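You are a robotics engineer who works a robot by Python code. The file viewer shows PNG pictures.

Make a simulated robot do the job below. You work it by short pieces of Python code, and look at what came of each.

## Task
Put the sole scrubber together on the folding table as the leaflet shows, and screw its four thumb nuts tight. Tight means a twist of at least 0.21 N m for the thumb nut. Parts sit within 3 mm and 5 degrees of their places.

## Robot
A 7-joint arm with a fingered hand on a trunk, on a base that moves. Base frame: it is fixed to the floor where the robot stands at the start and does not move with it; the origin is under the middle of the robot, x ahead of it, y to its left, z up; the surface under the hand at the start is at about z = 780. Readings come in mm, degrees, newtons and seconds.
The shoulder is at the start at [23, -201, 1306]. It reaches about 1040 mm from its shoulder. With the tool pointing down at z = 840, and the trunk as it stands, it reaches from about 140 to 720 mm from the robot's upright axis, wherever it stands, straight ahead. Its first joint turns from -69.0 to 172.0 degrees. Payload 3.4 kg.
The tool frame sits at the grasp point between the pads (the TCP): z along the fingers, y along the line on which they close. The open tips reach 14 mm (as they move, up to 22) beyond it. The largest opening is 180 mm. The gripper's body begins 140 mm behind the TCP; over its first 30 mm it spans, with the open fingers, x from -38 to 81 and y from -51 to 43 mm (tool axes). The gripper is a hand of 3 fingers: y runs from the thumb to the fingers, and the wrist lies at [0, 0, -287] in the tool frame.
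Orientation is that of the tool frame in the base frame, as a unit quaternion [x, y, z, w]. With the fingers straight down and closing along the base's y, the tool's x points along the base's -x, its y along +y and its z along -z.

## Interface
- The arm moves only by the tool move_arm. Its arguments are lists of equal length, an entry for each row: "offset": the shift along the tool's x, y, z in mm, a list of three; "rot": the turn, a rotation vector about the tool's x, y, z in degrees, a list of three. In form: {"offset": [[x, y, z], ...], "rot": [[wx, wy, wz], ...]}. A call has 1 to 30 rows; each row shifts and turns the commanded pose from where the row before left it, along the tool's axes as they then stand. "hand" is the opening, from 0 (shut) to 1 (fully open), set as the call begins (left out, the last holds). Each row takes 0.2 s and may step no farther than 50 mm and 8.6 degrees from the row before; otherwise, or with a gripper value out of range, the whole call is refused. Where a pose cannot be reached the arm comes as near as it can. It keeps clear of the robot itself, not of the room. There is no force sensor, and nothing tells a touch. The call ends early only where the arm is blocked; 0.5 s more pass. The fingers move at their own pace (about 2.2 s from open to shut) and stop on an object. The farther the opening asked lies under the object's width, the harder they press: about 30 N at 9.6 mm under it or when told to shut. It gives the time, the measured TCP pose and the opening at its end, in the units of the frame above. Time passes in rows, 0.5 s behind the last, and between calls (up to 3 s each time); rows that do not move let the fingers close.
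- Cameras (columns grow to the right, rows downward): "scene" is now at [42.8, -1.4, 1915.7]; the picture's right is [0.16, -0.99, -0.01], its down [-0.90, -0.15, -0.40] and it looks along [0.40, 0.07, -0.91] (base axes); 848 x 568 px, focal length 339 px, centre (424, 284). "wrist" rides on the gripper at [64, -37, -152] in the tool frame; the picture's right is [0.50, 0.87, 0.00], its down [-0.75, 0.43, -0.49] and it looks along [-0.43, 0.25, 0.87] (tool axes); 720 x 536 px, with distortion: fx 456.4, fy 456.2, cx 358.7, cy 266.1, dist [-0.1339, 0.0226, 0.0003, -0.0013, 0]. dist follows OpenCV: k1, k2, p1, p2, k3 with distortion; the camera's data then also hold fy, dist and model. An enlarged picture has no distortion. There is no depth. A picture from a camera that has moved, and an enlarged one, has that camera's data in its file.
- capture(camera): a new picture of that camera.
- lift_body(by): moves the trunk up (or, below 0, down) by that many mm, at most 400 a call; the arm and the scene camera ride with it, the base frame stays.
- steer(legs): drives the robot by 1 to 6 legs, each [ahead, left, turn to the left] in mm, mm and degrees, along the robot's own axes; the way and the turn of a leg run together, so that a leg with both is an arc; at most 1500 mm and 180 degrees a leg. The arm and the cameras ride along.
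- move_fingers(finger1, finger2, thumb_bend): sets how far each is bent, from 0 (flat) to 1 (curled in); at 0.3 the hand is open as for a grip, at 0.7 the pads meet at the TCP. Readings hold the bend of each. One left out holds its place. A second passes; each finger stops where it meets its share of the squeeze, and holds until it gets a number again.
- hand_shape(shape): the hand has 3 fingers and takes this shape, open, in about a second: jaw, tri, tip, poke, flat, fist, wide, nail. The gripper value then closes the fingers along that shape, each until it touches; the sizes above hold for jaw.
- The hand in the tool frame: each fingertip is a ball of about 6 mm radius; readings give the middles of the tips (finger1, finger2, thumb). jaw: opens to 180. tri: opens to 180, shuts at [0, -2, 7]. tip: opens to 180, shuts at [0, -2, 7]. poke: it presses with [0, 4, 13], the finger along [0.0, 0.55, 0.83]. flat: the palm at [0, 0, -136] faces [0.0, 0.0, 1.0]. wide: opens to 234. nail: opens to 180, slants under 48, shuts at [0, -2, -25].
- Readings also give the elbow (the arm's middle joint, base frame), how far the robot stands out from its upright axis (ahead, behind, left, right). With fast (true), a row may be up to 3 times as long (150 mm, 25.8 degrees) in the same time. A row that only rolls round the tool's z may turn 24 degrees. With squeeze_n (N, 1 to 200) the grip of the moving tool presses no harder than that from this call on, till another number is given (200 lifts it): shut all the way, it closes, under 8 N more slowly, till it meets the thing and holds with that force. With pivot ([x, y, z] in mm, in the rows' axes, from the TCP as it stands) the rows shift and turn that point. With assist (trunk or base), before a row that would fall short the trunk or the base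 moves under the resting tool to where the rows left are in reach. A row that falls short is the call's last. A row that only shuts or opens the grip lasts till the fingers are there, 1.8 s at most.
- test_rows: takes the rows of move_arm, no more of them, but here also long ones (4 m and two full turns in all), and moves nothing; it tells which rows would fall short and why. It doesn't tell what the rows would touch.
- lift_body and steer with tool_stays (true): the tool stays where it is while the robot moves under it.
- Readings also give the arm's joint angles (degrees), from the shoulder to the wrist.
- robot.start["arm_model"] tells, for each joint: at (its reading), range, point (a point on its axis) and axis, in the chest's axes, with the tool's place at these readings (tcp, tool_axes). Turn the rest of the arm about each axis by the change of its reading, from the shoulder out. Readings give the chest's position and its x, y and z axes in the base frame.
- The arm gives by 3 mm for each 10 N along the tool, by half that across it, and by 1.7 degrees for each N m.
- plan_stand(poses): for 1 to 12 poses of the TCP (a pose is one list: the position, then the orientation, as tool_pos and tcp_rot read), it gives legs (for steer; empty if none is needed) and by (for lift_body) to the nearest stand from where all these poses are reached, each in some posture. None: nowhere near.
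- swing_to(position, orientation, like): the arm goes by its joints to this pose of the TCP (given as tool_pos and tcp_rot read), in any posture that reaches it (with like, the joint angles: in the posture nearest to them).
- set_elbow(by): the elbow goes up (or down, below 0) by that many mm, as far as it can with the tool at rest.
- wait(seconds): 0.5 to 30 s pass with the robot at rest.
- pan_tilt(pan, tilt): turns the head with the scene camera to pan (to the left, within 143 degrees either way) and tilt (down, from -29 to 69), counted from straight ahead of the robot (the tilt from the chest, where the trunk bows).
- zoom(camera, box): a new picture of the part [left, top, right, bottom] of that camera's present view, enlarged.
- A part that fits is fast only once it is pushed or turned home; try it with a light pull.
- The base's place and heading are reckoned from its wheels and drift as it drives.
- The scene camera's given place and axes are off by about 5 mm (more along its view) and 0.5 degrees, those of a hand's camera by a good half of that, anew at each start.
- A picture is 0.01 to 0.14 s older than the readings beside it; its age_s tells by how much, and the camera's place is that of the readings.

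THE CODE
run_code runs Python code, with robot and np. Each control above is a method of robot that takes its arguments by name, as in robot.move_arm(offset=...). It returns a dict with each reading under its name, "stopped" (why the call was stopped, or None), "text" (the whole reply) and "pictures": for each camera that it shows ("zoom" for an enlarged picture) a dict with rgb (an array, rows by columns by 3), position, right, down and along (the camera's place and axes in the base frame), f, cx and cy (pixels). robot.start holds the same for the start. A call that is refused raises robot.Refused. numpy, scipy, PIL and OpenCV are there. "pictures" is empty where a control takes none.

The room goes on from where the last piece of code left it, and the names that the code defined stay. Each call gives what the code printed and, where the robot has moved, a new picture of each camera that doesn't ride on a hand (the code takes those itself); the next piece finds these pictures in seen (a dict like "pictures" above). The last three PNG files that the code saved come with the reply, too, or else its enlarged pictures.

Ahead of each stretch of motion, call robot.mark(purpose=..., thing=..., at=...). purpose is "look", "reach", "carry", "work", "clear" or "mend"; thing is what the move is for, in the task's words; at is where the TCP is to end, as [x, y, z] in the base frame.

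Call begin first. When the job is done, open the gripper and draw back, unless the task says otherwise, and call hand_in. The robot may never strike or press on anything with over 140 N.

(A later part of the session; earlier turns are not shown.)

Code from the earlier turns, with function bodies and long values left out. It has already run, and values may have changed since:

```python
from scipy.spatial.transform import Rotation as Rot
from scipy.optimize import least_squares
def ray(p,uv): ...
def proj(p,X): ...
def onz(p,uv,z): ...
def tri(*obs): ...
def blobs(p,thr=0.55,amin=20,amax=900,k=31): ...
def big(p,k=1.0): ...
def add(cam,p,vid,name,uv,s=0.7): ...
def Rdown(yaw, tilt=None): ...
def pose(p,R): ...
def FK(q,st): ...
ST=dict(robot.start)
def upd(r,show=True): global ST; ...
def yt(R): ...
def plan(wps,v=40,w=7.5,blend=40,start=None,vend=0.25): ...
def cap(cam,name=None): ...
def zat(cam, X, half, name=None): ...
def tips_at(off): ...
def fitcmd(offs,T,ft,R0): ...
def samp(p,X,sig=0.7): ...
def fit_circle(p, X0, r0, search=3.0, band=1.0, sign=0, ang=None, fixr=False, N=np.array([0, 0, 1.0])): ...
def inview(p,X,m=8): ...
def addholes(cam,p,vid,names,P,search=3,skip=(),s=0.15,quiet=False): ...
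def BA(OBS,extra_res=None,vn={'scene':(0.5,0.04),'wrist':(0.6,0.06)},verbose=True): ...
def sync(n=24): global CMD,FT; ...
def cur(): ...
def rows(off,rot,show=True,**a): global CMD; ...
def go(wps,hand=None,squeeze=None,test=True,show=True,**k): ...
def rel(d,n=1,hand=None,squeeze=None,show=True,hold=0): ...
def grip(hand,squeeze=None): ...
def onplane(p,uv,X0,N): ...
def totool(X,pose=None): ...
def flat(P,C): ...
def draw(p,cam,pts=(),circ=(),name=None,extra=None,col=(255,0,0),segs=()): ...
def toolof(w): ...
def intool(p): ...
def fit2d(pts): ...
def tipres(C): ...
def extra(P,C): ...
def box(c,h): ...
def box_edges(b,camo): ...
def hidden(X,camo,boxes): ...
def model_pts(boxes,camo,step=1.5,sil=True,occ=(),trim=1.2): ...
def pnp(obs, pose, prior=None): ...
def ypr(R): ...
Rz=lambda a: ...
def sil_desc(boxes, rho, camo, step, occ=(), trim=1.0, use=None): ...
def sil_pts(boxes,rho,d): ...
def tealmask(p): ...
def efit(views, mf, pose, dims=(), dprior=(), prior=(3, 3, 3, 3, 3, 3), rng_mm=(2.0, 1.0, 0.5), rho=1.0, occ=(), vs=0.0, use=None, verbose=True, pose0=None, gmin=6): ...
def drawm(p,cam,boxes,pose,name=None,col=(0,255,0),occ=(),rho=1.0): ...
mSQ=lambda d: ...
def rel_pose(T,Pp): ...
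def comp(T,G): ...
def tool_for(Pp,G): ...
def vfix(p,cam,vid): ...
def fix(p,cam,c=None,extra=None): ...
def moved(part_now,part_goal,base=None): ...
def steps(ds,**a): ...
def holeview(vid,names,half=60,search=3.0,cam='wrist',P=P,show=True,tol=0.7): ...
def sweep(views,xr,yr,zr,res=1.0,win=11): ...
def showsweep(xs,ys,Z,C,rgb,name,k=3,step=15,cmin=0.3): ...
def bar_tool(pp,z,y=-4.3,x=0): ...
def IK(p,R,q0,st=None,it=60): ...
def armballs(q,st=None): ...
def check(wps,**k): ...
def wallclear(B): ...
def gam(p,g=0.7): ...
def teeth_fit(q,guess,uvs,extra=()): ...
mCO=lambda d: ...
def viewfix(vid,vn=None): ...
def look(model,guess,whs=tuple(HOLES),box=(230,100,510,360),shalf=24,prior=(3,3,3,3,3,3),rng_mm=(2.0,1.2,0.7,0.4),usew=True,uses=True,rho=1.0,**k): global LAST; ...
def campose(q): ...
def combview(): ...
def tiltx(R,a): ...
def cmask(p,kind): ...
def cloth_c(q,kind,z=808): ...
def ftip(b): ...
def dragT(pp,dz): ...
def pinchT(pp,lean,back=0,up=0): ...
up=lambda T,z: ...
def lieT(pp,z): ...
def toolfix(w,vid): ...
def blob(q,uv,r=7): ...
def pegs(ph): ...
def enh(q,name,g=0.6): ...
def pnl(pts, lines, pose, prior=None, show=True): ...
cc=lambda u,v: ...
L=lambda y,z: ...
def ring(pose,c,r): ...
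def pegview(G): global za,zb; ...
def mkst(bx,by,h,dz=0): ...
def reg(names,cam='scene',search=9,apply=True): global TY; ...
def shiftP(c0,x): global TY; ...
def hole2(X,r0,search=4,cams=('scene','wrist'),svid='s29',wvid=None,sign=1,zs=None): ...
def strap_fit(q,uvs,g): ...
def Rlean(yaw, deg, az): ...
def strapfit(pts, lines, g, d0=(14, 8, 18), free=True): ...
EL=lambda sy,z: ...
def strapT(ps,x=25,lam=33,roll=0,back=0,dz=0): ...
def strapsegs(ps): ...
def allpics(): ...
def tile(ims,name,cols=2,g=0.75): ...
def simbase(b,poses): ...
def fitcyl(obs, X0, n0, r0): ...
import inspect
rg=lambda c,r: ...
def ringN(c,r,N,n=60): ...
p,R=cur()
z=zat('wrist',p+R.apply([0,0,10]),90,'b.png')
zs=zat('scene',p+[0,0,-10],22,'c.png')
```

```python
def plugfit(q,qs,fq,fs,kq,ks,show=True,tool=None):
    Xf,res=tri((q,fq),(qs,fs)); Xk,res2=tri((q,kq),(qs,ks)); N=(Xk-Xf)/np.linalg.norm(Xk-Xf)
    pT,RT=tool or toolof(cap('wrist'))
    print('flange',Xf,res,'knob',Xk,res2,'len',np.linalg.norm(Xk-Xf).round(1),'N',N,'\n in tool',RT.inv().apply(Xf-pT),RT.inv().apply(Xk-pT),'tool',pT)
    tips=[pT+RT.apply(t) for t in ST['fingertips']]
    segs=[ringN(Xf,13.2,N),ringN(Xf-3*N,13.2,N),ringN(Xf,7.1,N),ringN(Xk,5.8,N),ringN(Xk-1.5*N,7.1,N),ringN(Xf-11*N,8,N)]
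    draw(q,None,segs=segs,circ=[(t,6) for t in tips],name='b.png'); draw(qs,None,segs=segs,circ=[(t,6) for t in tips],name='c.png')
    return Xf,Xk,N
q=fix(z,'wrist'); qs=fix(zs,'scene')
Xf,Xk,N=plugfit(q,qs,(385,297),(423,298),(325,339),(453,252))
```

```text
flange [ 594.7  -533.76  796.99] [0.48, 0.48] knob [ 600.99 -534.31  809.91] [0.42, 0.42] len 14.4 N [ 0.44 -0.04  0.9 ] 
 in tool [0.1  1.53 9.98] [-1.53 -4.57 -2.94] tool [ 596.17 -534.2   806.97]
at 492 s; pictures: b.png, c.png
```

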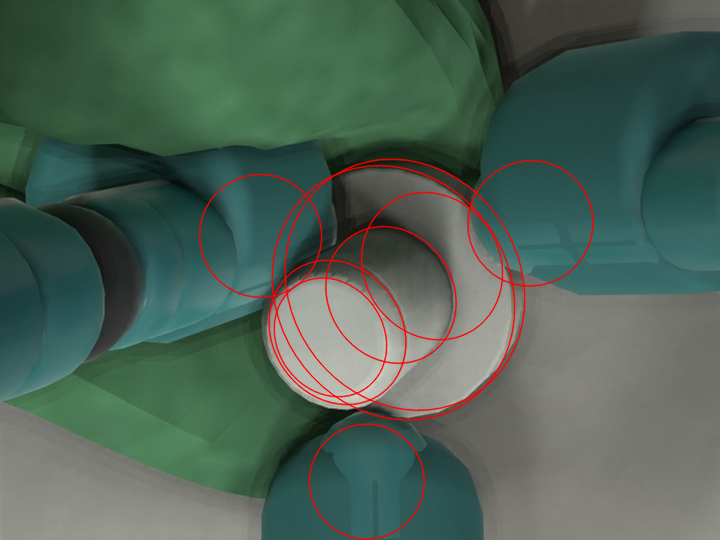

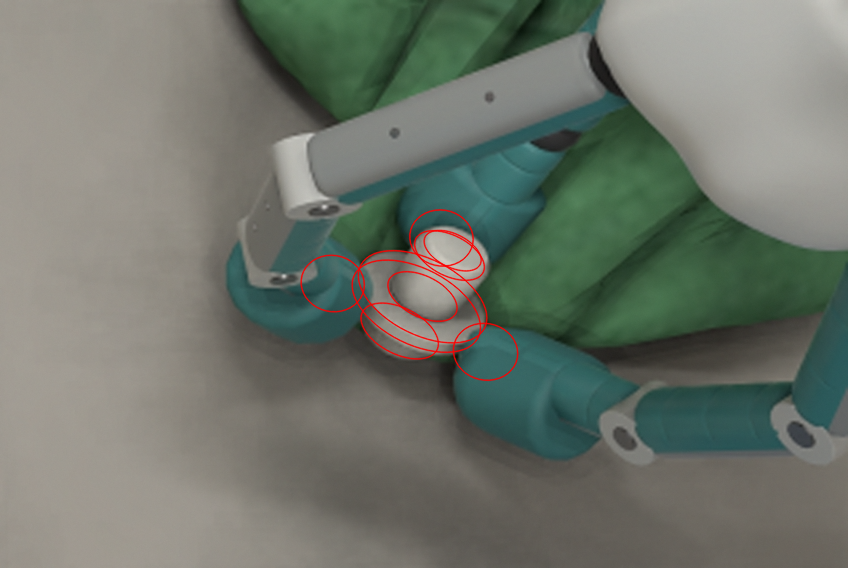

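```python
Rk=Rlean(70,12,160); pk=np.array([598.5,-534.5,804.5])-Rk.apply([0,9,7]); print(pk)
p,R=cur()
r=go([(p+[1,0,6],Rlean(70,3,160)),(pk,Rk)],hand=0.16,v=4,w=4,blend=2)
p,R=cur(); z=zat('wrist',p+R.apply([0,5,10]),90,'b.png'); zs=zat('scene',p+[-8,0,-10],22,'c.png')
```

```text
[ 608.14 -538.01  809.48]
t 493.6 stop None pos [607.3, -537.8, 808.7] yaw/tilt (69.78, [4.2, 11.04, 0.0]) gap 29.3 bend [0.63, 0.64, 0.63] 
  tips [[17.2, 11.1, 7.6], [-18.3, 9.5, 7.1], [-0.3, -20.3, 7.2]] 
  q [50.6, 61.5, -58.1, 54.8, -100.5, 87.7, 9.5] elb [316.7, -527.5, 1181.9] base [119.6, -0.2, -0.0] chest [127.2, -6.6, 1305.1]
  cmd [ 608.14 -538.01  809.48] (70.0, [4.1, 11.28, 0.0]) meas-cmd [-0.84  0.21 -0.78] [ 0.05 -0.22 -0.24]
at 494 s; pictures: scene, b.png, c.png
```

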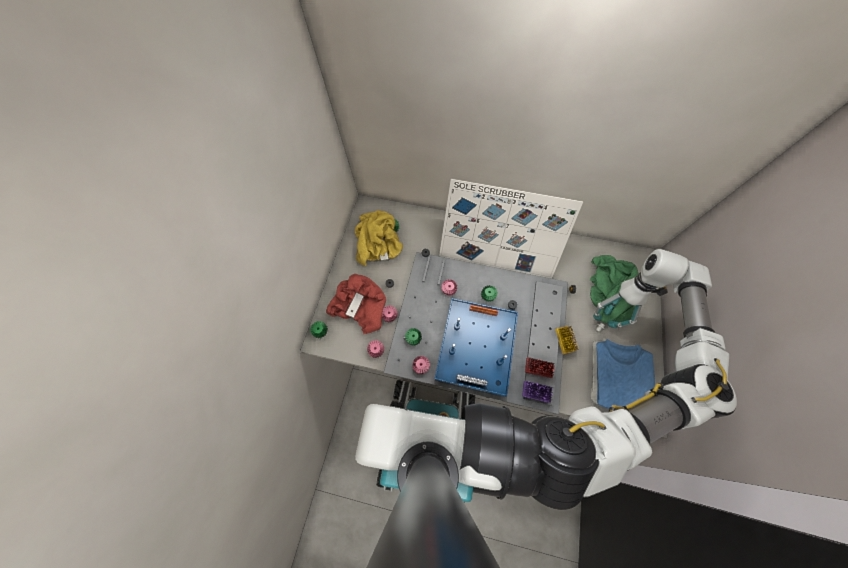

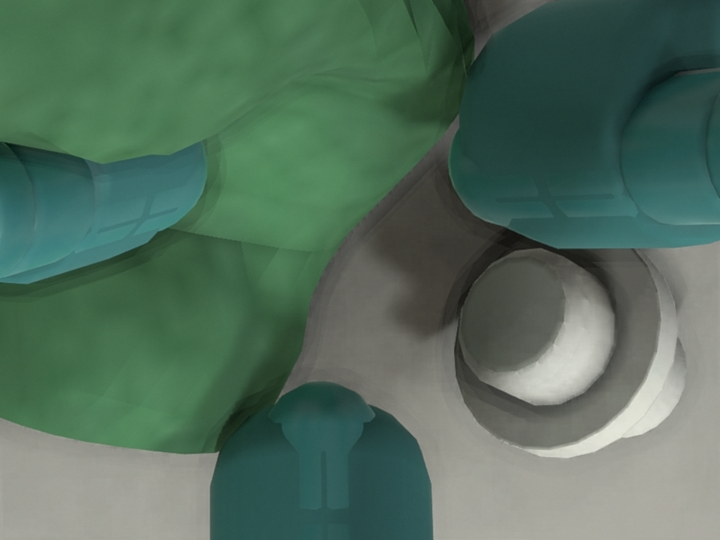

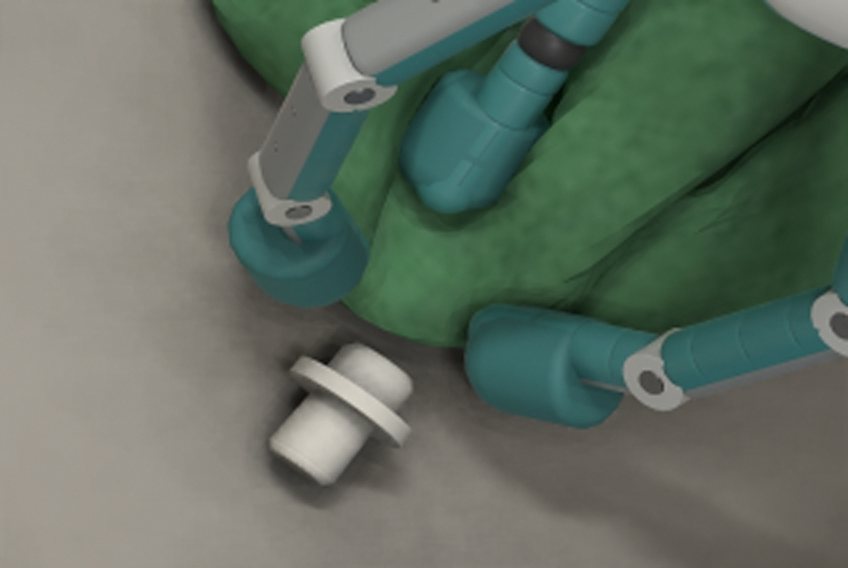

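```python
z=zat('wrist',[578,-530,792],70,'a.png'); zs=zat('scene',[578,-530,792],12,'c.png')
```

```text
at 494 s; pictures: a.png, c.png
```

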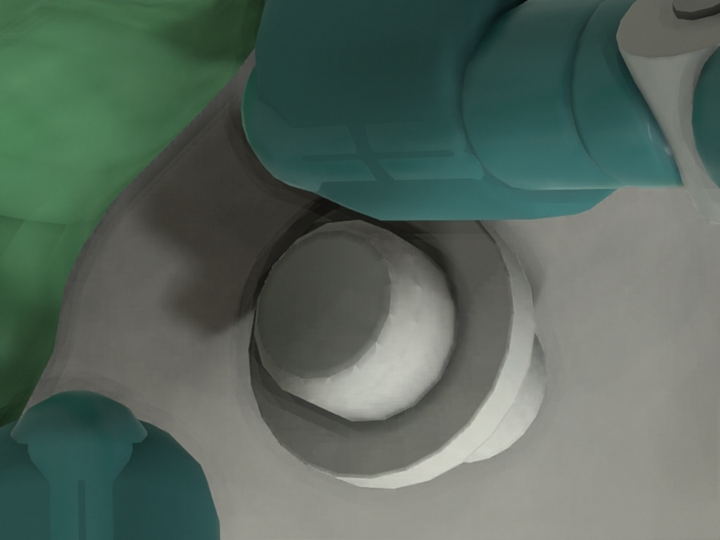

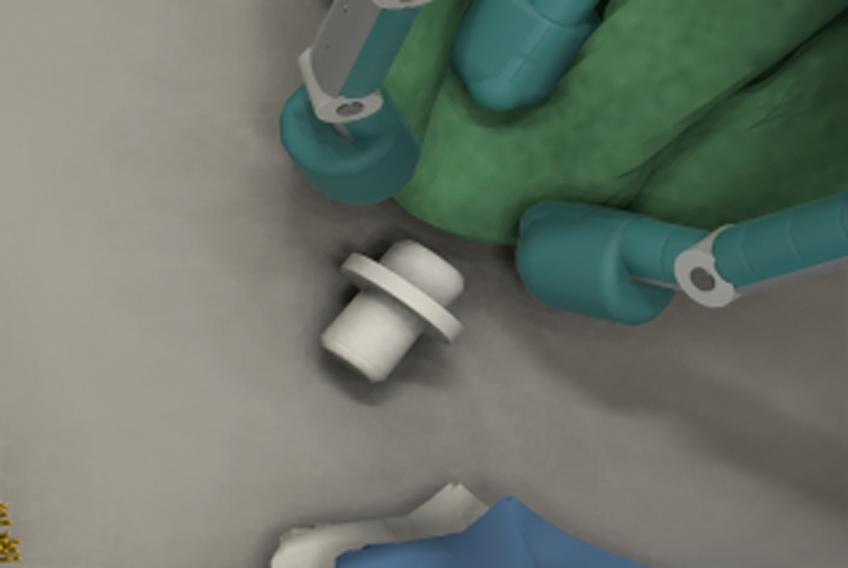

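```python
q=fix(z,'wrist'); qs=fix(zs,'scene'); pT,RT=toolof(cap('wrist'))
Xu,res=tri((q,(381,342)),(qs,(408,292))); Xs,res2=tri((q,(324,303)),(qs,(430,258))); Xk=None
print(Xu,res,Xs,res2,np.linalg.norm(Xs-Xu))
def plugsegs(Xu,N,Ls=9): return [ringN(Xu,13.2,N),ringN(Xu+3*N,13.2,N),ringN(Xu+3*N,7.1,N),ringN(Xu+18.5*N,5.8,N),ringN(Xu+17*N,7.1,N),ringN(Xu,8,N),ringN(Xu-Ls*N,6.3,N)]
def fitplug(obs,Xu,N):
    # obs: (q, uv, offset along N, radius index)
    def res(x):
        X=Xu+x[:3]; n=N+x[3:6]; n=n/np.linalg.norm(n); r=[]
        for q_,uv,h,rad in obs:
            h=h if h!='s' else -x[6]; rad=rad if rad!='s' else x[7]
            U=proj(q_,ringN(X+h*n,rad,n,240)); r.append(np.min(np.linalg.norm(U-np.array(uv),axis=1))*np.linalg.norm(X-q_['position'])/q_['f'])
        return np.r_[r,x[:3]/20,x[3:6]/2,(x[6]-9)/5,(x[7]-6.3)/3]
    so=least_squares(res,np.r_[0,0,0,0,0,0,9,6.3],diff_step=None,x_scale=[1,1,1,.1,.1,.1,1,1]); x=so.x; n=N+x[3:6]; print(so.fun.round(2)); return Xu+x[:3],n/np.linalg.norm(n),x[6:]
obs=[(q,u,0,13.2) for u in ((250,370),(262,428),(305,465),(365,477),(420,462),(475,412),(507,345),(510,280),(490,228))]+[(q,u,'s','s') for u in ((257,315),(280,255),(330,229),(375,245),(391,290),(370,345),(315,379),(270,360))]+[(q,u,3,13.2) for u in((390,488),(440,477),(490,430),(525,360),(533,305))]
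obs+=[(qs,u,3,13.2) for u in((342,268),(395,293),(452,342))]+[(qs,u,0,13.2) for u in((353,255),(410,281),(461,326))]+[(qs,u,17,7.1) for u in((322,337),(350,353),(383,378))]
N0=np.array([-0.85,0.35,-0.38]); Xu,N,dm=fitplug(obs,Xu,N0); print(Xu,N,dm,np.degrees(np.arctan2(N[1],N[0])),np.degrees(np.arcsin(N[2])))
draw(q,None,segs=plugsegs(Xu,N,dm[0]),name='b.png'); draw(qs,None,segs=plugsegs(Xu,N,dm[0]),name='c.png')
# finger joints of finger 1, on its radial plane offset by the cap's side
```

```text
[ 574.85 -525.14  794.79] [0.33, 0.33] [ 582.19 -529.45  796.6 ] [0.13, 0.13] 8.700340447989149
[ 0.07  0.42  0.06  0.24  0.15  0.25  0.17  0.15  0.05  0.06  0.1   0.08  0.07  0.15  0.06  0.07  0.04  0.16  0.5   0.09  0.03  0.24  0.62  0.3
  0.21  0.09  0.67  0.13  0.3   1.13  0.49  0.01  0.   -0.08  0.02  0.06  0.02 -0.09  0.09]
[ 575.08 -525.09  793.15] [-0.81  0.47 -0.34] [8.54 6.57] 149.82146926539784 -19.579361175451588
at 494 s; pictures: b.png, c.png
```

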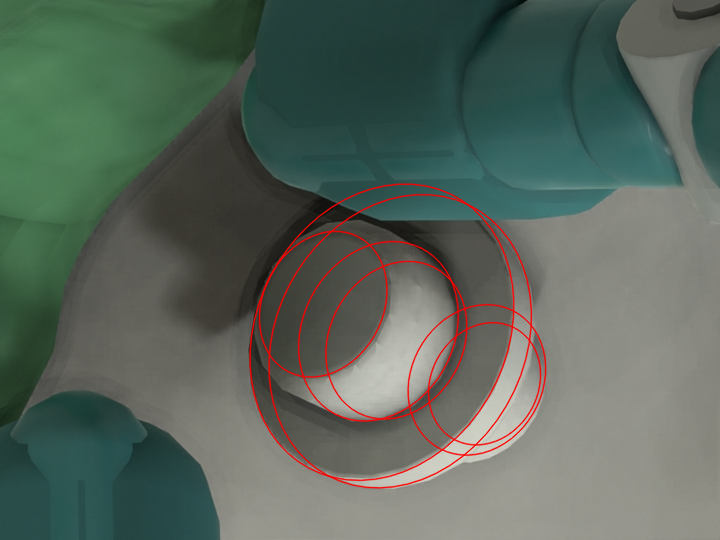

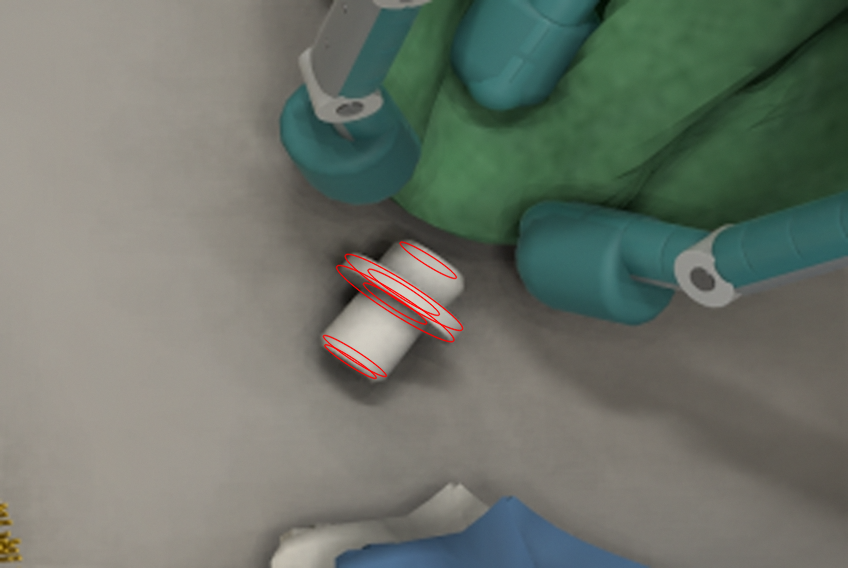

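```python
print([onz(qs,u,zz).round(0) for u,zz in (((455,487),788),((510,497),798),((275,550),785),((335,556),797))])
zs3=zat('scene',pT+[0,0,40],42,'c.png'); w=cap('wrist','a.png')
```

```text
[array([ 535., -537.,  788.]), array([ 532., -543.,  798.]), array([ 517., -500.,  785.]), array([ 513., -507.,  797.])]
at 494 s; pictures: c.png, a.png
```

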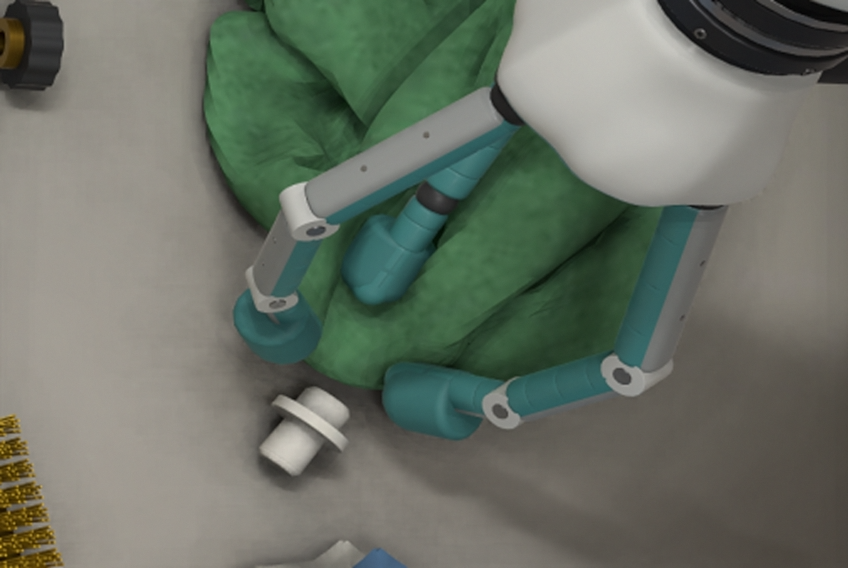

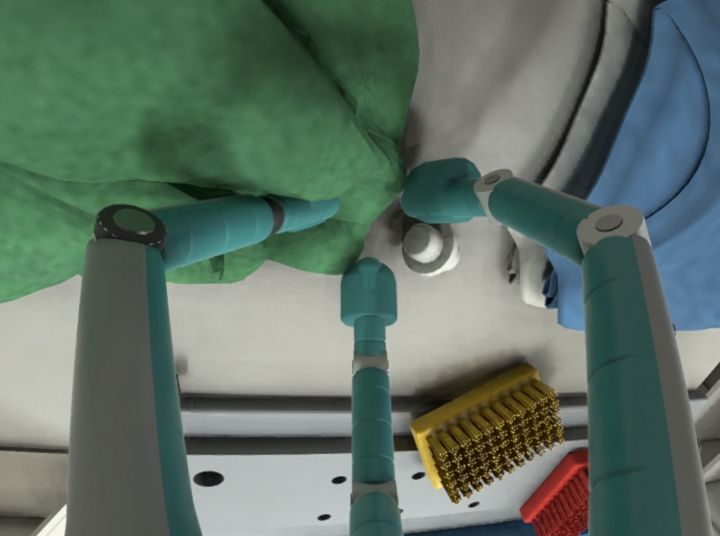

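```python
q3=fix(zs3,'scene'); u1=RT.apply([0.866,0.5,0]); t1=RT.apply([-0.5,0.866,0]); zt=RT.apply([0,0,1])
def inpl(q,uv,off):
    X=onplane(q,uv,pT+t1*off,t1); d=X-pT; return np.array([d@u1,d@zt]).round(1)
print('view dir vs normal',t1@(pT-q3['position'])/np.linalg.norm(pT-q3['position']))
for off in (7,): print('dip',inpl(q3,(501,411),off),'pip',inpl(q3,(623,376),off))
print('base',inpl(q3,(695,208),0))
print('outline',[inpl(q3,u,0).tolist() for u in ((386,372),(384,395),(392,420),(410,432),(440,436),(465,438),(480,425),(462,380),(430,368),(400,364))])
print(ST['fingertips'])
```

```text
view dir vs normal -0.6747470905327474
dip [ 47.8 -24.4] pip [ 61.4 -72.8]
base [  36.7 -133.6]
outline [[16.0, 9.3], [21.1, 17.6], [28.6, 23.0], [35.1, 20.7], [41.8, 11.6], [47.0, 3.7], [46.7, -5.5], [32.8, -13.8], [23.8, -7.0], [16.9, 1.9]]
[[17.2, 11.1, 7.6], [-18.3, 9.5, 7.1], [-0.3, -20.3, 7.2]]
at 494 s; pictures: none, as the robot has not moved
```

```python
Rk=Rlean(60,35,-30); PIN=np.array([0,12,5.3]); Xm=Xu+1.5*N
pk=Xm+[0,0,1]-Rk.apply(PIN); print(pk)
p,R=cur()
pre=pk+[0,0,38]
wps=[(p+[0,0,45],Rlean(68,5,160)),(pre+[0,0,15],Rlean(62,25,-30)),(pre,Rk)]
check(wps,v=25)
check([(pk,Rk)])
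robot.mark(purpose='reach',thing='white plug',at=pk.round().tolist())
r=go(wps,hand=0.36,v=25,blend=20)
r=upd(robot.move_fingers(thumb_bend=1.0))
r=upd(robot.move_fingers(finger1=0.595,finger2=0.595))
p,R=cur(); z=zat('wrist',Xm,90,'b.png'); zs=zat('scene',Xm+[0,0,20],40,'c.png')
```

```text
[ 579.74 -527.77  804.87]
rows 10 q end [  33.   89.  -62.  112. -141.   49.   78.] err 0.0 clear {'right': (50, 'elbow'), 'left': (717, 'upper'), 'far': (229, 'wrist'), 'table': (158, 'hand')} | every row is in reach
rows 9 q end [  29.   86.  -61.  109. -146.   47.   81.] err 0.0 clear {'right': (54, 'elbow'), 'left': (718, 'upper'), 'far': (238, 'wrist'), 'table': (120, 'hand')} | every row is in reach
t 496.1 stop None pos [580.1, -528.6, 842.3] yaw/tilt (60.12, [-17.36, -29.95, -0.0]) gap 65.0 bend [0.56, 0.56, 0.56] 
  tips [[33.2, 18.3, 7.0], [-32.9, 19.1, 7.5], [-0.2, -39.1, 6.6]] 
  q [32.5, 89.2, -60.8, 111.6, -141.0, 49.1, 77.4] elb [181.8, -583.7, 1286.1] base [119.6, -0.2, -0.0] chest [126.4, -8.2, 1304.8]
  cmd [ 579.74 -527.77  842.87] (60.0, [-17.5, -30.31, -0.0]) meas-cmd [ 0.36 -0.83 -0.57] [0.08 0.39 0.08]
t 497.5 stop None pos [580.3, -528.4, 841.8] yaw/tilt (59.91, [-17.39, -30.45, -0.0]) gap 23.0 bend [0.56, 0.56, 0.92] 
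  tips [[33.2, 18.3, 7.0], [-32.9, 19.1, 7.5], [-0.3, 11.1, -9.4]] 
  q [32.3, 89.3, -60.9, 111.7, -141.6, 48.6, 78.1] elb [181.8, -583.7, 1286.1] base [119.6, -0.2, -0.0] chest [126.4, -8.3, 1304.8]
t 499.0 stop None pos [580.3, -528.4, 841.9] yaw/tilt (59.91, [-17.39, -30.45, -0.0]) gap 46.3 bend [0.59, 0.59, 1.0] 
  tips [[27.1, 15.2, 6.8], [-27.3, 15.4, 7.7], [0.2, 50.1, -36.2]] 
  q [32.3, 89.3, -60.9, 111.7, -141.6, 48.6, 78.1] elb [181.8, -583.7, 1286.1] base [119.6, -0.2, -0.0] chest [126.4, -8.3, 1304.8]
at 499 s; pictures: scene, b.png, c.png
```

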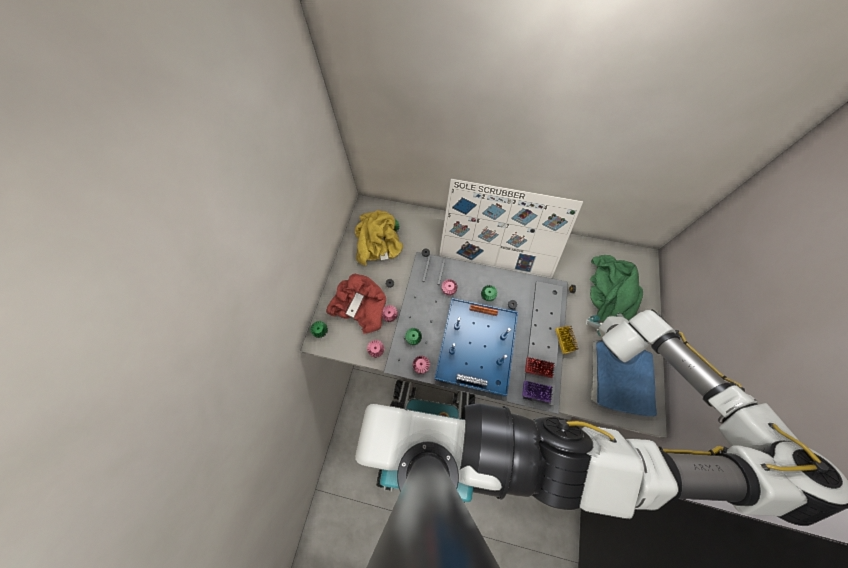

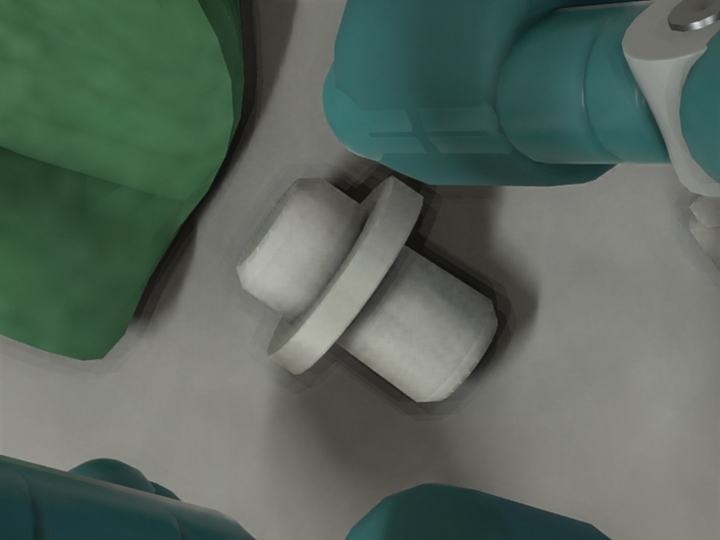

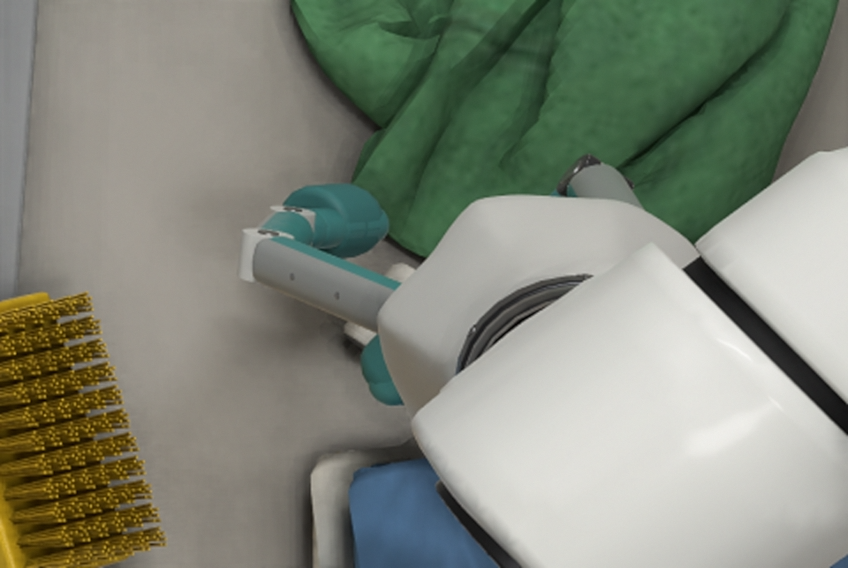

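```python
q=fix(z,'wrist'); X=onz(q,(346,276),792.6); print(X,X-Xm,toolof(cap('wrist'))[0]-CMD[0])
r=go([(pk+[0,0,1.5],Rk)],v=15)
z=zat('wrist',Xm,90); q=fix(z,'wrist'); pT,RT=toolof(cap('wrist')); print(pT-CMD[0])
tips=[pT+RT.apply(t) for t in ST['fingertips']]
draw(q,None,segs=plugsegs(Xu,N,8.5)+[[pT+RT.apply(PIN+[-25,0,0]),pT+RT.apply(PIN+[25,0,0])]],pts=[pT+RT.apply(PIN)],circ=[(t,6) for t in tips],name='b.png');
```

```text
[ 574.71 -523.94  792.6 ] [ 0.85  0.44 -0.05] [0.15 0.73 0.89]
t 500.6 stop None pos [579.5, -526.1, 812.5] yaw/tilt (60.59, [-18.09, -29.42, -0.0]) gap 54.8 bend [0.58, 0.59, 1.0] 
  tips [[32.3, 11.8, 7.5], [-27.3, 15.4, 7.7], [-0.4, 53.8, -37.6]] 
  q [31.0, 85.6, -61.7, 108.7, -144.6, 49.2, 78.5] elb [189.8, -582.9, 1263.3] base [119.6, -0.2, -0.0] chest [125.6, -3.0, 1304.9]
  cmd [ 579.74 -527.77  806.37] (60.0, [-17.5, -30.31, -0.0]) meas-cmd [-0.24  1.67  6.13] [-0.83  1.03  0.2 ]
[-0.88  2.29  5.08]
at 501 s; pictures: scene, b.png
```

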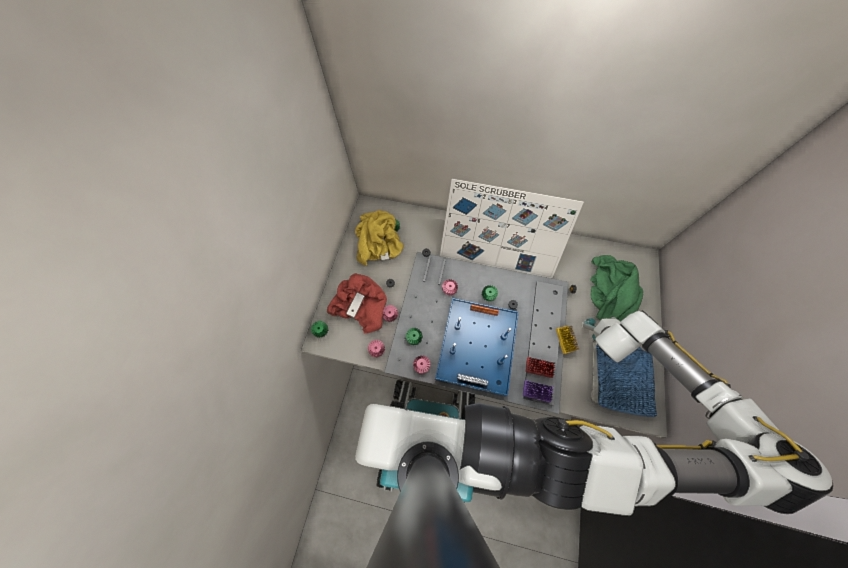

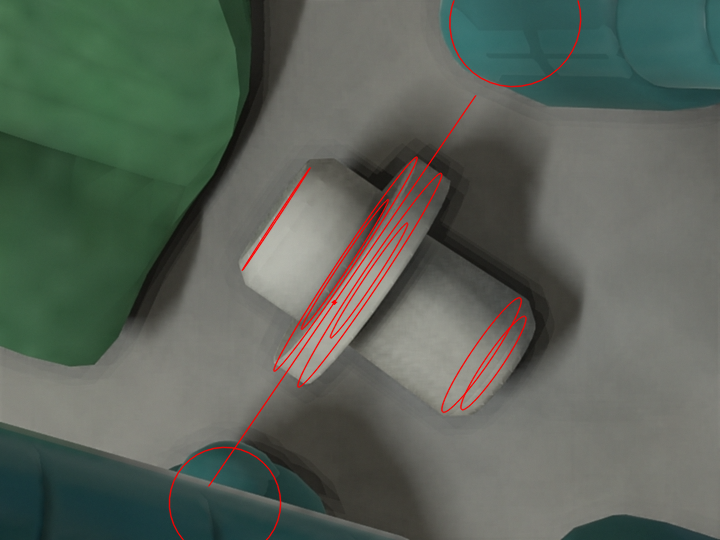

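```python
w0=cap('wrist','a.png'); zs=zat('scene',[450,-600,800],60,'b.png')
robot.mark(purpose='mend',thing='white plug',at=(pk+[0,0,20]).round().tolist())
r=rel([0,0,16],2)
w=cap('wrist','c.png')
```

```text
t 501.8 stop None pos [579.5, -528.8, 821.4] yaw/tilt (60.01, [-17.38, -30.2, -0.0]) gap 52.9 bend [0.57, 0.59, 1.0] 
  tips [[33.2, 14.9, 6.3], [-27.3, 15.4, 7.7], [-0.4, 53.8, -37.6]] 
  q [30.9, 87.3, -61.3, 110.1, -144.2, 48.2, 79.5] elb [184.9, -583.2, 1274.2] base [119.6, -0.3, -0.0] chest [126.1, -6.7, 1305.1]
  cmd [ 579.74 -527.77  822.37] (60.0, [-17.5, -30.31, -0.0]) meas-cmd [-0.24 -1.03 -0.97] [0.11 0.12 0.02]
at 502 s; pictures: scene, a.png, b.png, c.png
```

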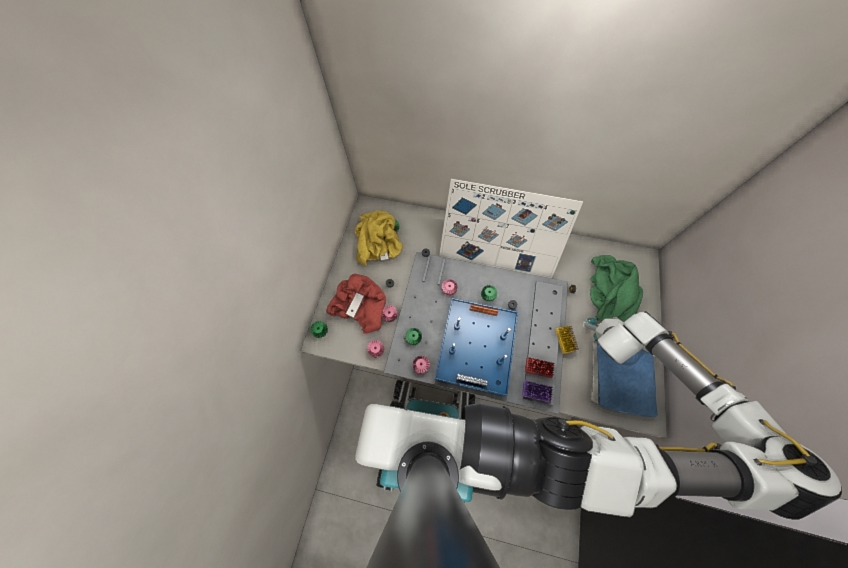

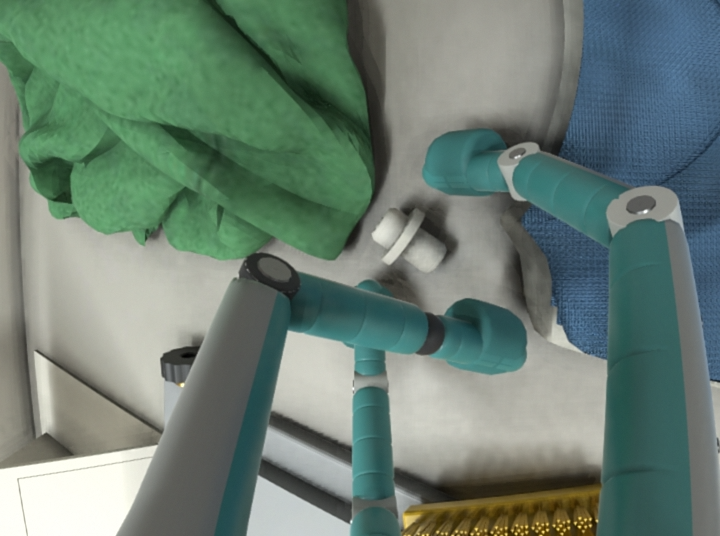

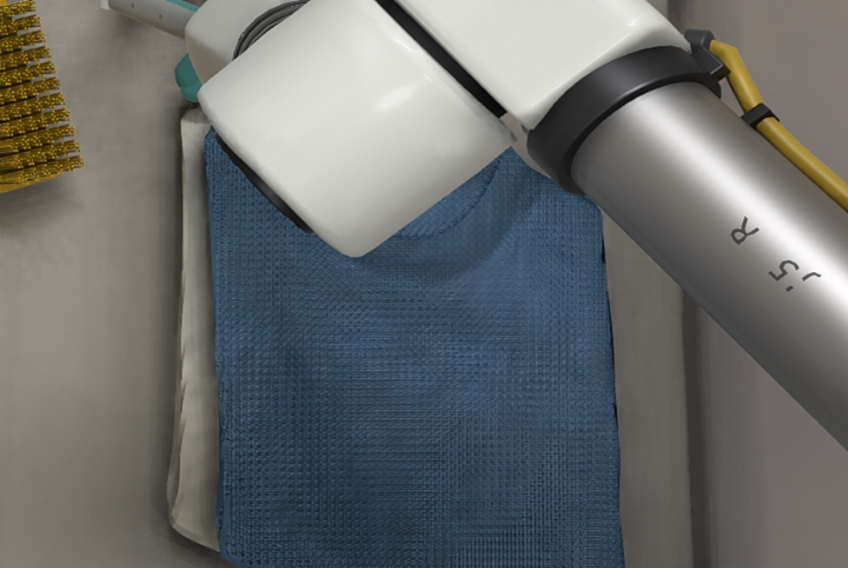

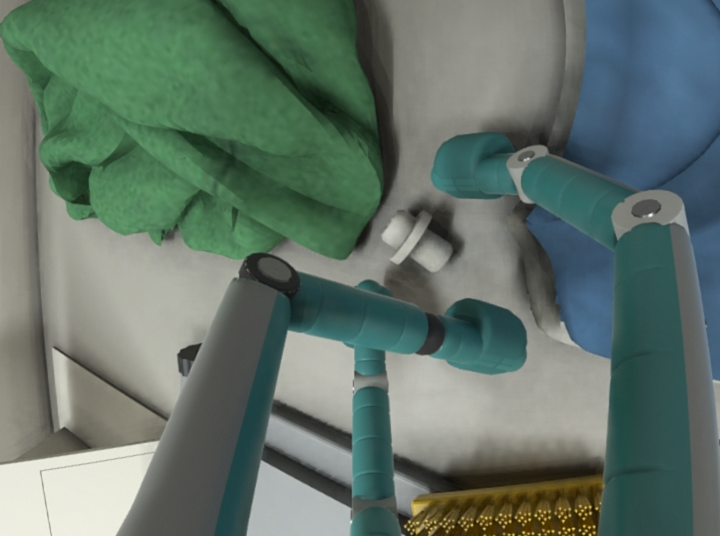

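```python
Rk=Rlean(240,35,-30); Xm=np.array([574.2,-524.0,792.6]); pk=Xm+[0,0,0.3]-Rk.apply(PIN); print(pk)
p,R=cur(); pa=np.array([577,-524,865.])
robot.mark(purpose='reach',thing='white plug',at=pk.round().tolist())
off,rot,out=plan([(pa,R)],v=30,vend=0.6)
off+= [[0,0,0]]*8; rot+=[[0,0,-22.5]]*8
Rr=R*Rot.from_rotvec([0,0,-np.pi]); print(np.degrees((Rr*Rk.inv()).magnitude()), yt(R*Rot.from_rotvec([0,0,-0.5])))
o2,r2,_=plan([(pk+[0,0,22],Rk)],start=(pa,Rr),v=25); off+=o2; rot+=r2
print(robot.test_rows(offset=off,rot=rot)['text'])
```

```text
[ 563.05 -517.57  790.36]
1.600185706629213e-14 (88.65, [-17.5, -30.31, -0.0])
every row is in reach
fingertips at the last pose, as now bent (base frame): [[593.0, -497.0, 815.0], [563.0, -549.0, 815.0], [581.0, -529.0, 874.0]]
at 502 s; pictures: scene
```

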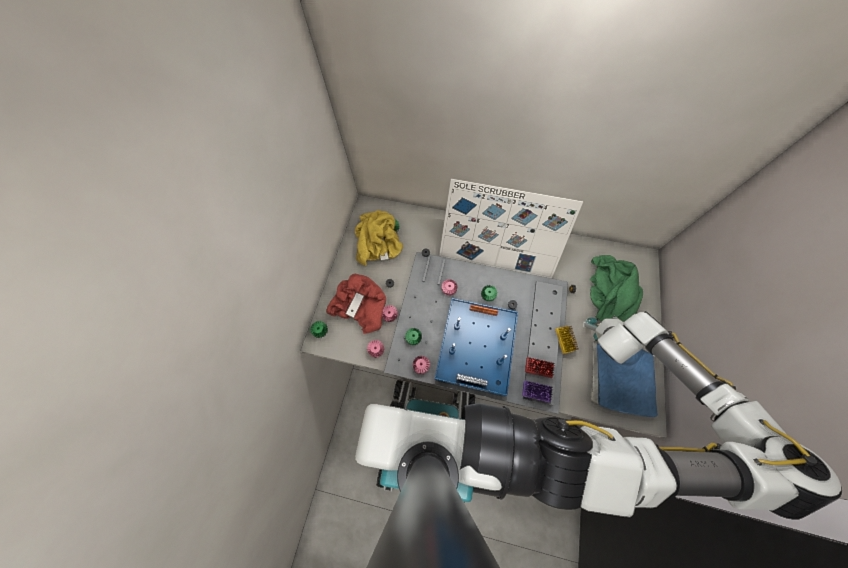

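```python
r=rows(off,rot)
z=zat('wrist',Xm,110); q=fix(z,'wrist'); pT,RT=toolof(cap('wrist')); print(pT-CMD[0])
tips=[pT+RT.apply(t) for t in ST['fingertips']]
draw(q,None,segs=plugsegs(Xm-1.5*N,N,8.5),circ=[(t,6) for t in tips],name='b.png'); w=cap('wrist','a.png'); zs=zat('scene',Xm+[-20,20,20],50,'c.png')
```

```text
t 505.5 stop None pos [559.8, -518.5, 812.4] yaw/tilt (-120.05, [-17.38, -30.16, -0.0]) gap 51.4 bend [0.56, 0.59, 1.0] 
  tips [[32.6, 18.2, 6.7], [-27.3, 15.4, 7.7], [-0.4, 53.8, -37.6]] 
  q [23.7, 87.6, -56.5, 112.7, -147.5, 48.8, -96.7] elb [180.6, -582.7, 1272.5] base [119.6, -0.2, -0.0] chest [126.0, -6.8, 1305.1]
  cmd [ 563.05 -517.57  812.36] (-120.0, [-17.5, -30.31, -0.0]) meas-cmd [-3.25 -0.93  0.04] [ 0.14  0.13 -0.03]
[-2.84 -1.    0.7 ]
at 506 s; pictures: scene, b.png, a.png, c.png
```

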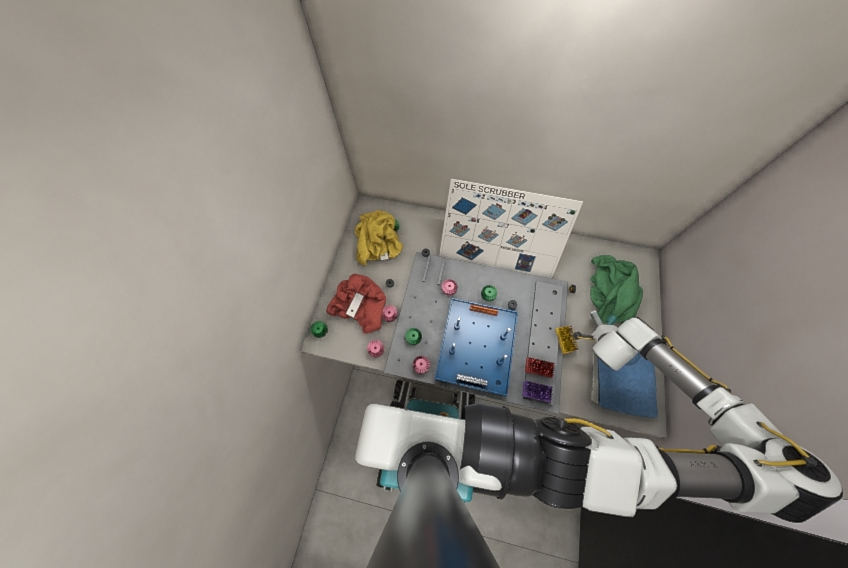

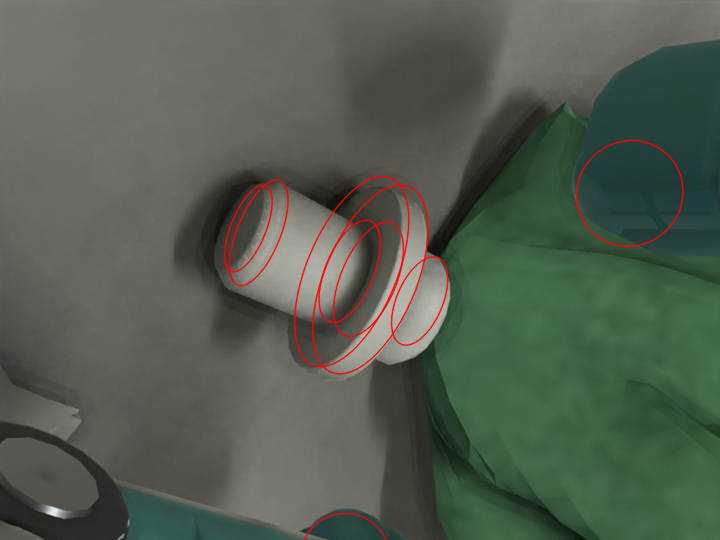

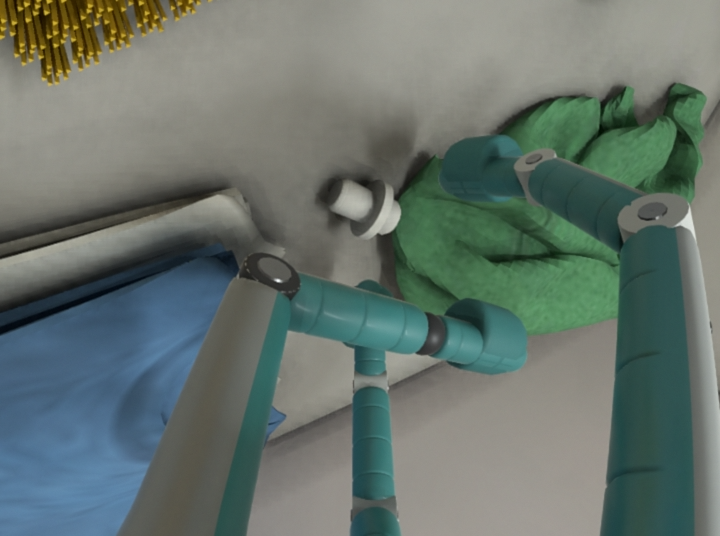

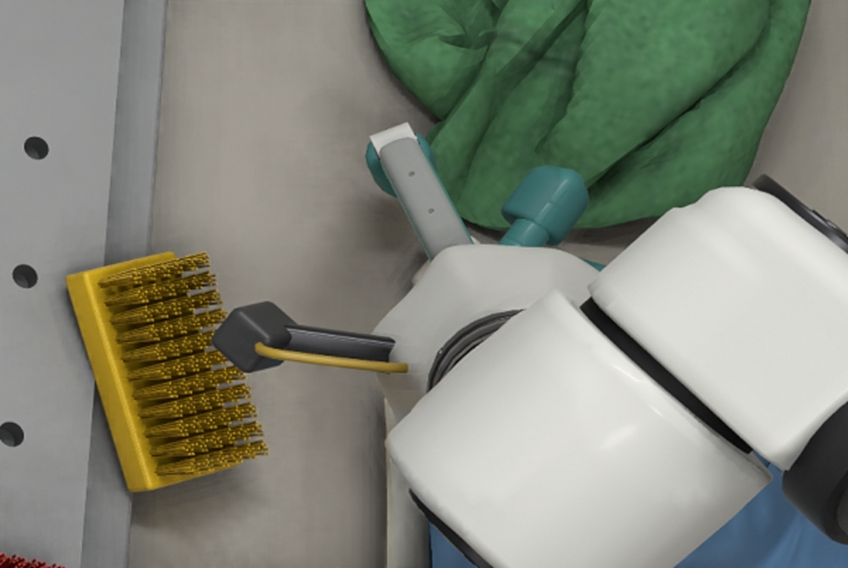

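```python
Xm2=onz(q,(357,279),792.6); print(Xm2)
d=Xm2+[0,0,0.5]-(pT+RT.apply(PIN)); print(d)
r=upd(robot.move_fingers(finger1=0.605,finger2=0.605),False)
r=rel(d,4)
z=zat('wrist',Xm,90); q=fix(z,'wrist'); pT,RT=toolof(cap('wrist')); print(pT-CMD[0], pT+RT.apply(PIN))
tips=[pT+RT.apply(t) for t in ST['fingertips']]
draw(q,None,segs=[[pT+RT.apply(PIN+[-25,0,0]),pT+RT.apply(PIN+[25,0,0])]],pts=[pT+RT.apply(PIN+[x,0,0]) for x in(-13.2,0,13.2)],circ=[(t,6) for t in tips],name='b.png');
```

```text
[ 574.16 -524.7   792.6 ]
[  2.8    0.32 -22.44]
t 507.8 stop None pos [563.1, -516.6, 789.4] yaw/tilt (-120.15, [-17.47, -30.07, -0.0]) gap 50.1 bend [0.6, 0.6, 1.0] 
  tips [[25.0, 15.6, 7.3], [-25.8, 14.2, 7.4], [-0.4, 53.8, -37.6]] 
  q [22.8, 84.9, -57.0, 110.2, -149.8, 48.2, -96.0] elb [186.5, -585.3, 1257.0] base [119.6, -0.2, -0.0] chest [126.0, -6.8, 1305.1]
  cmd [ 565.86 -517.25  789.92] (-120.0, [-17.5, -30.31, -0.0]) meas-cmd [-2.76  0.65 -0.52] [ 0.11  0.2  -0.15]
[-3.02 -1.03 -1.38] [ 573.99 -524.71  791.02]
at 508 s; pictures: scene, b.png
```

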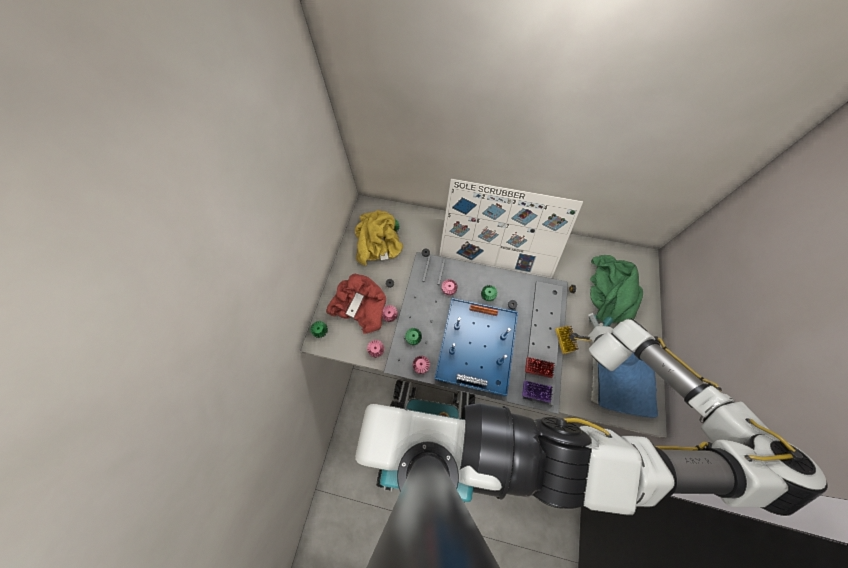

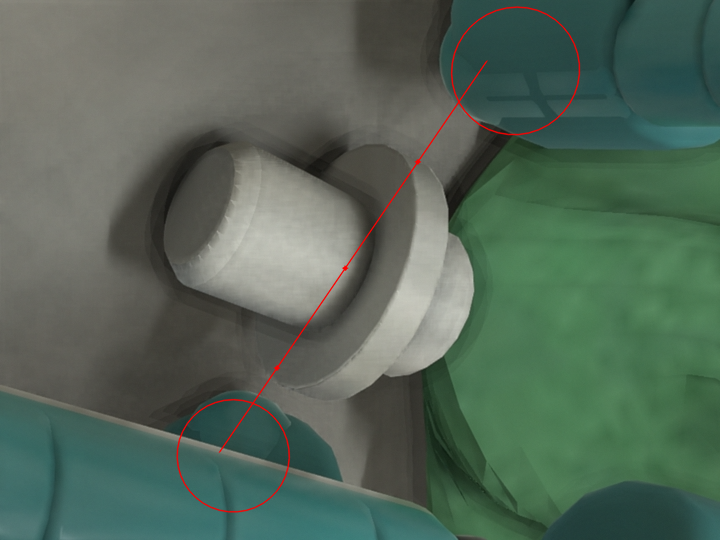

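```python
r=rel([0.7,-0.4,0.8],1,squeeze=12,show=False)
r=upd(robot.move_fingers(finger1=0.655,finger2=0.655))
z=zat('wrist',Xm,90,'a.png')
robot.mark(purpose='carry',thing='white plug',at=(cur()[0]+[0,0,35]).round().tolist())
r=rel([0,0,35],4)
p,R=cur(); z=zat('wrist',p+R.apply(PIN),90,'b.png')
```

```text
t 509.4 stop None pos [564.9, -517.2, 790.6] yaw/tilt (-120.15, [-17.47, -30.07, -0.0]) gap 51.2 bend [0.65, 0.64, 1.0] 
  tips [[15.8, 7.8, 7.0], [-17.6, 8.5, 7.9], [-0.4, 53.8, -37.6]] 
  q [22.9, 84.8, -56.9, 110.1, -149.7, 48.3, -96.3] elb [186.5, -585.3, 1257.0] base [119.6, -0.2, -0.0] chest [126.0, -6.7, 1305.1]
t 510.7 stop None pos [562.8, -517.6, 823.5] yaw/tilt (-120.15, [-17.47, -30.07, -0.0]) gap 51.2 bend [0.65, 0.64, 1.0] 
  tips [[14.8, 9.2, 7.2], [-17.1, 9.7, 8.4], [-0.4, 53.8, -37.6]] 
  q [24.2, 88.4, -55.4, 113.4, -145.6, 49.7, -98.1] elb [175.9, -586.1, 1278.8] base [119.6, -0.2, -0.0] chest [126.0, -6.8, 1305.1]
  cmd [ 566.56 -517.65  825.72] (-120.0, [-17.5, -30.31, -0.0]) meas-cmd [-3.76  0.05 -2.22] [ 0.11  0.2  -0.15]
at 511 s; pictures: scene, a.png, b.png
```

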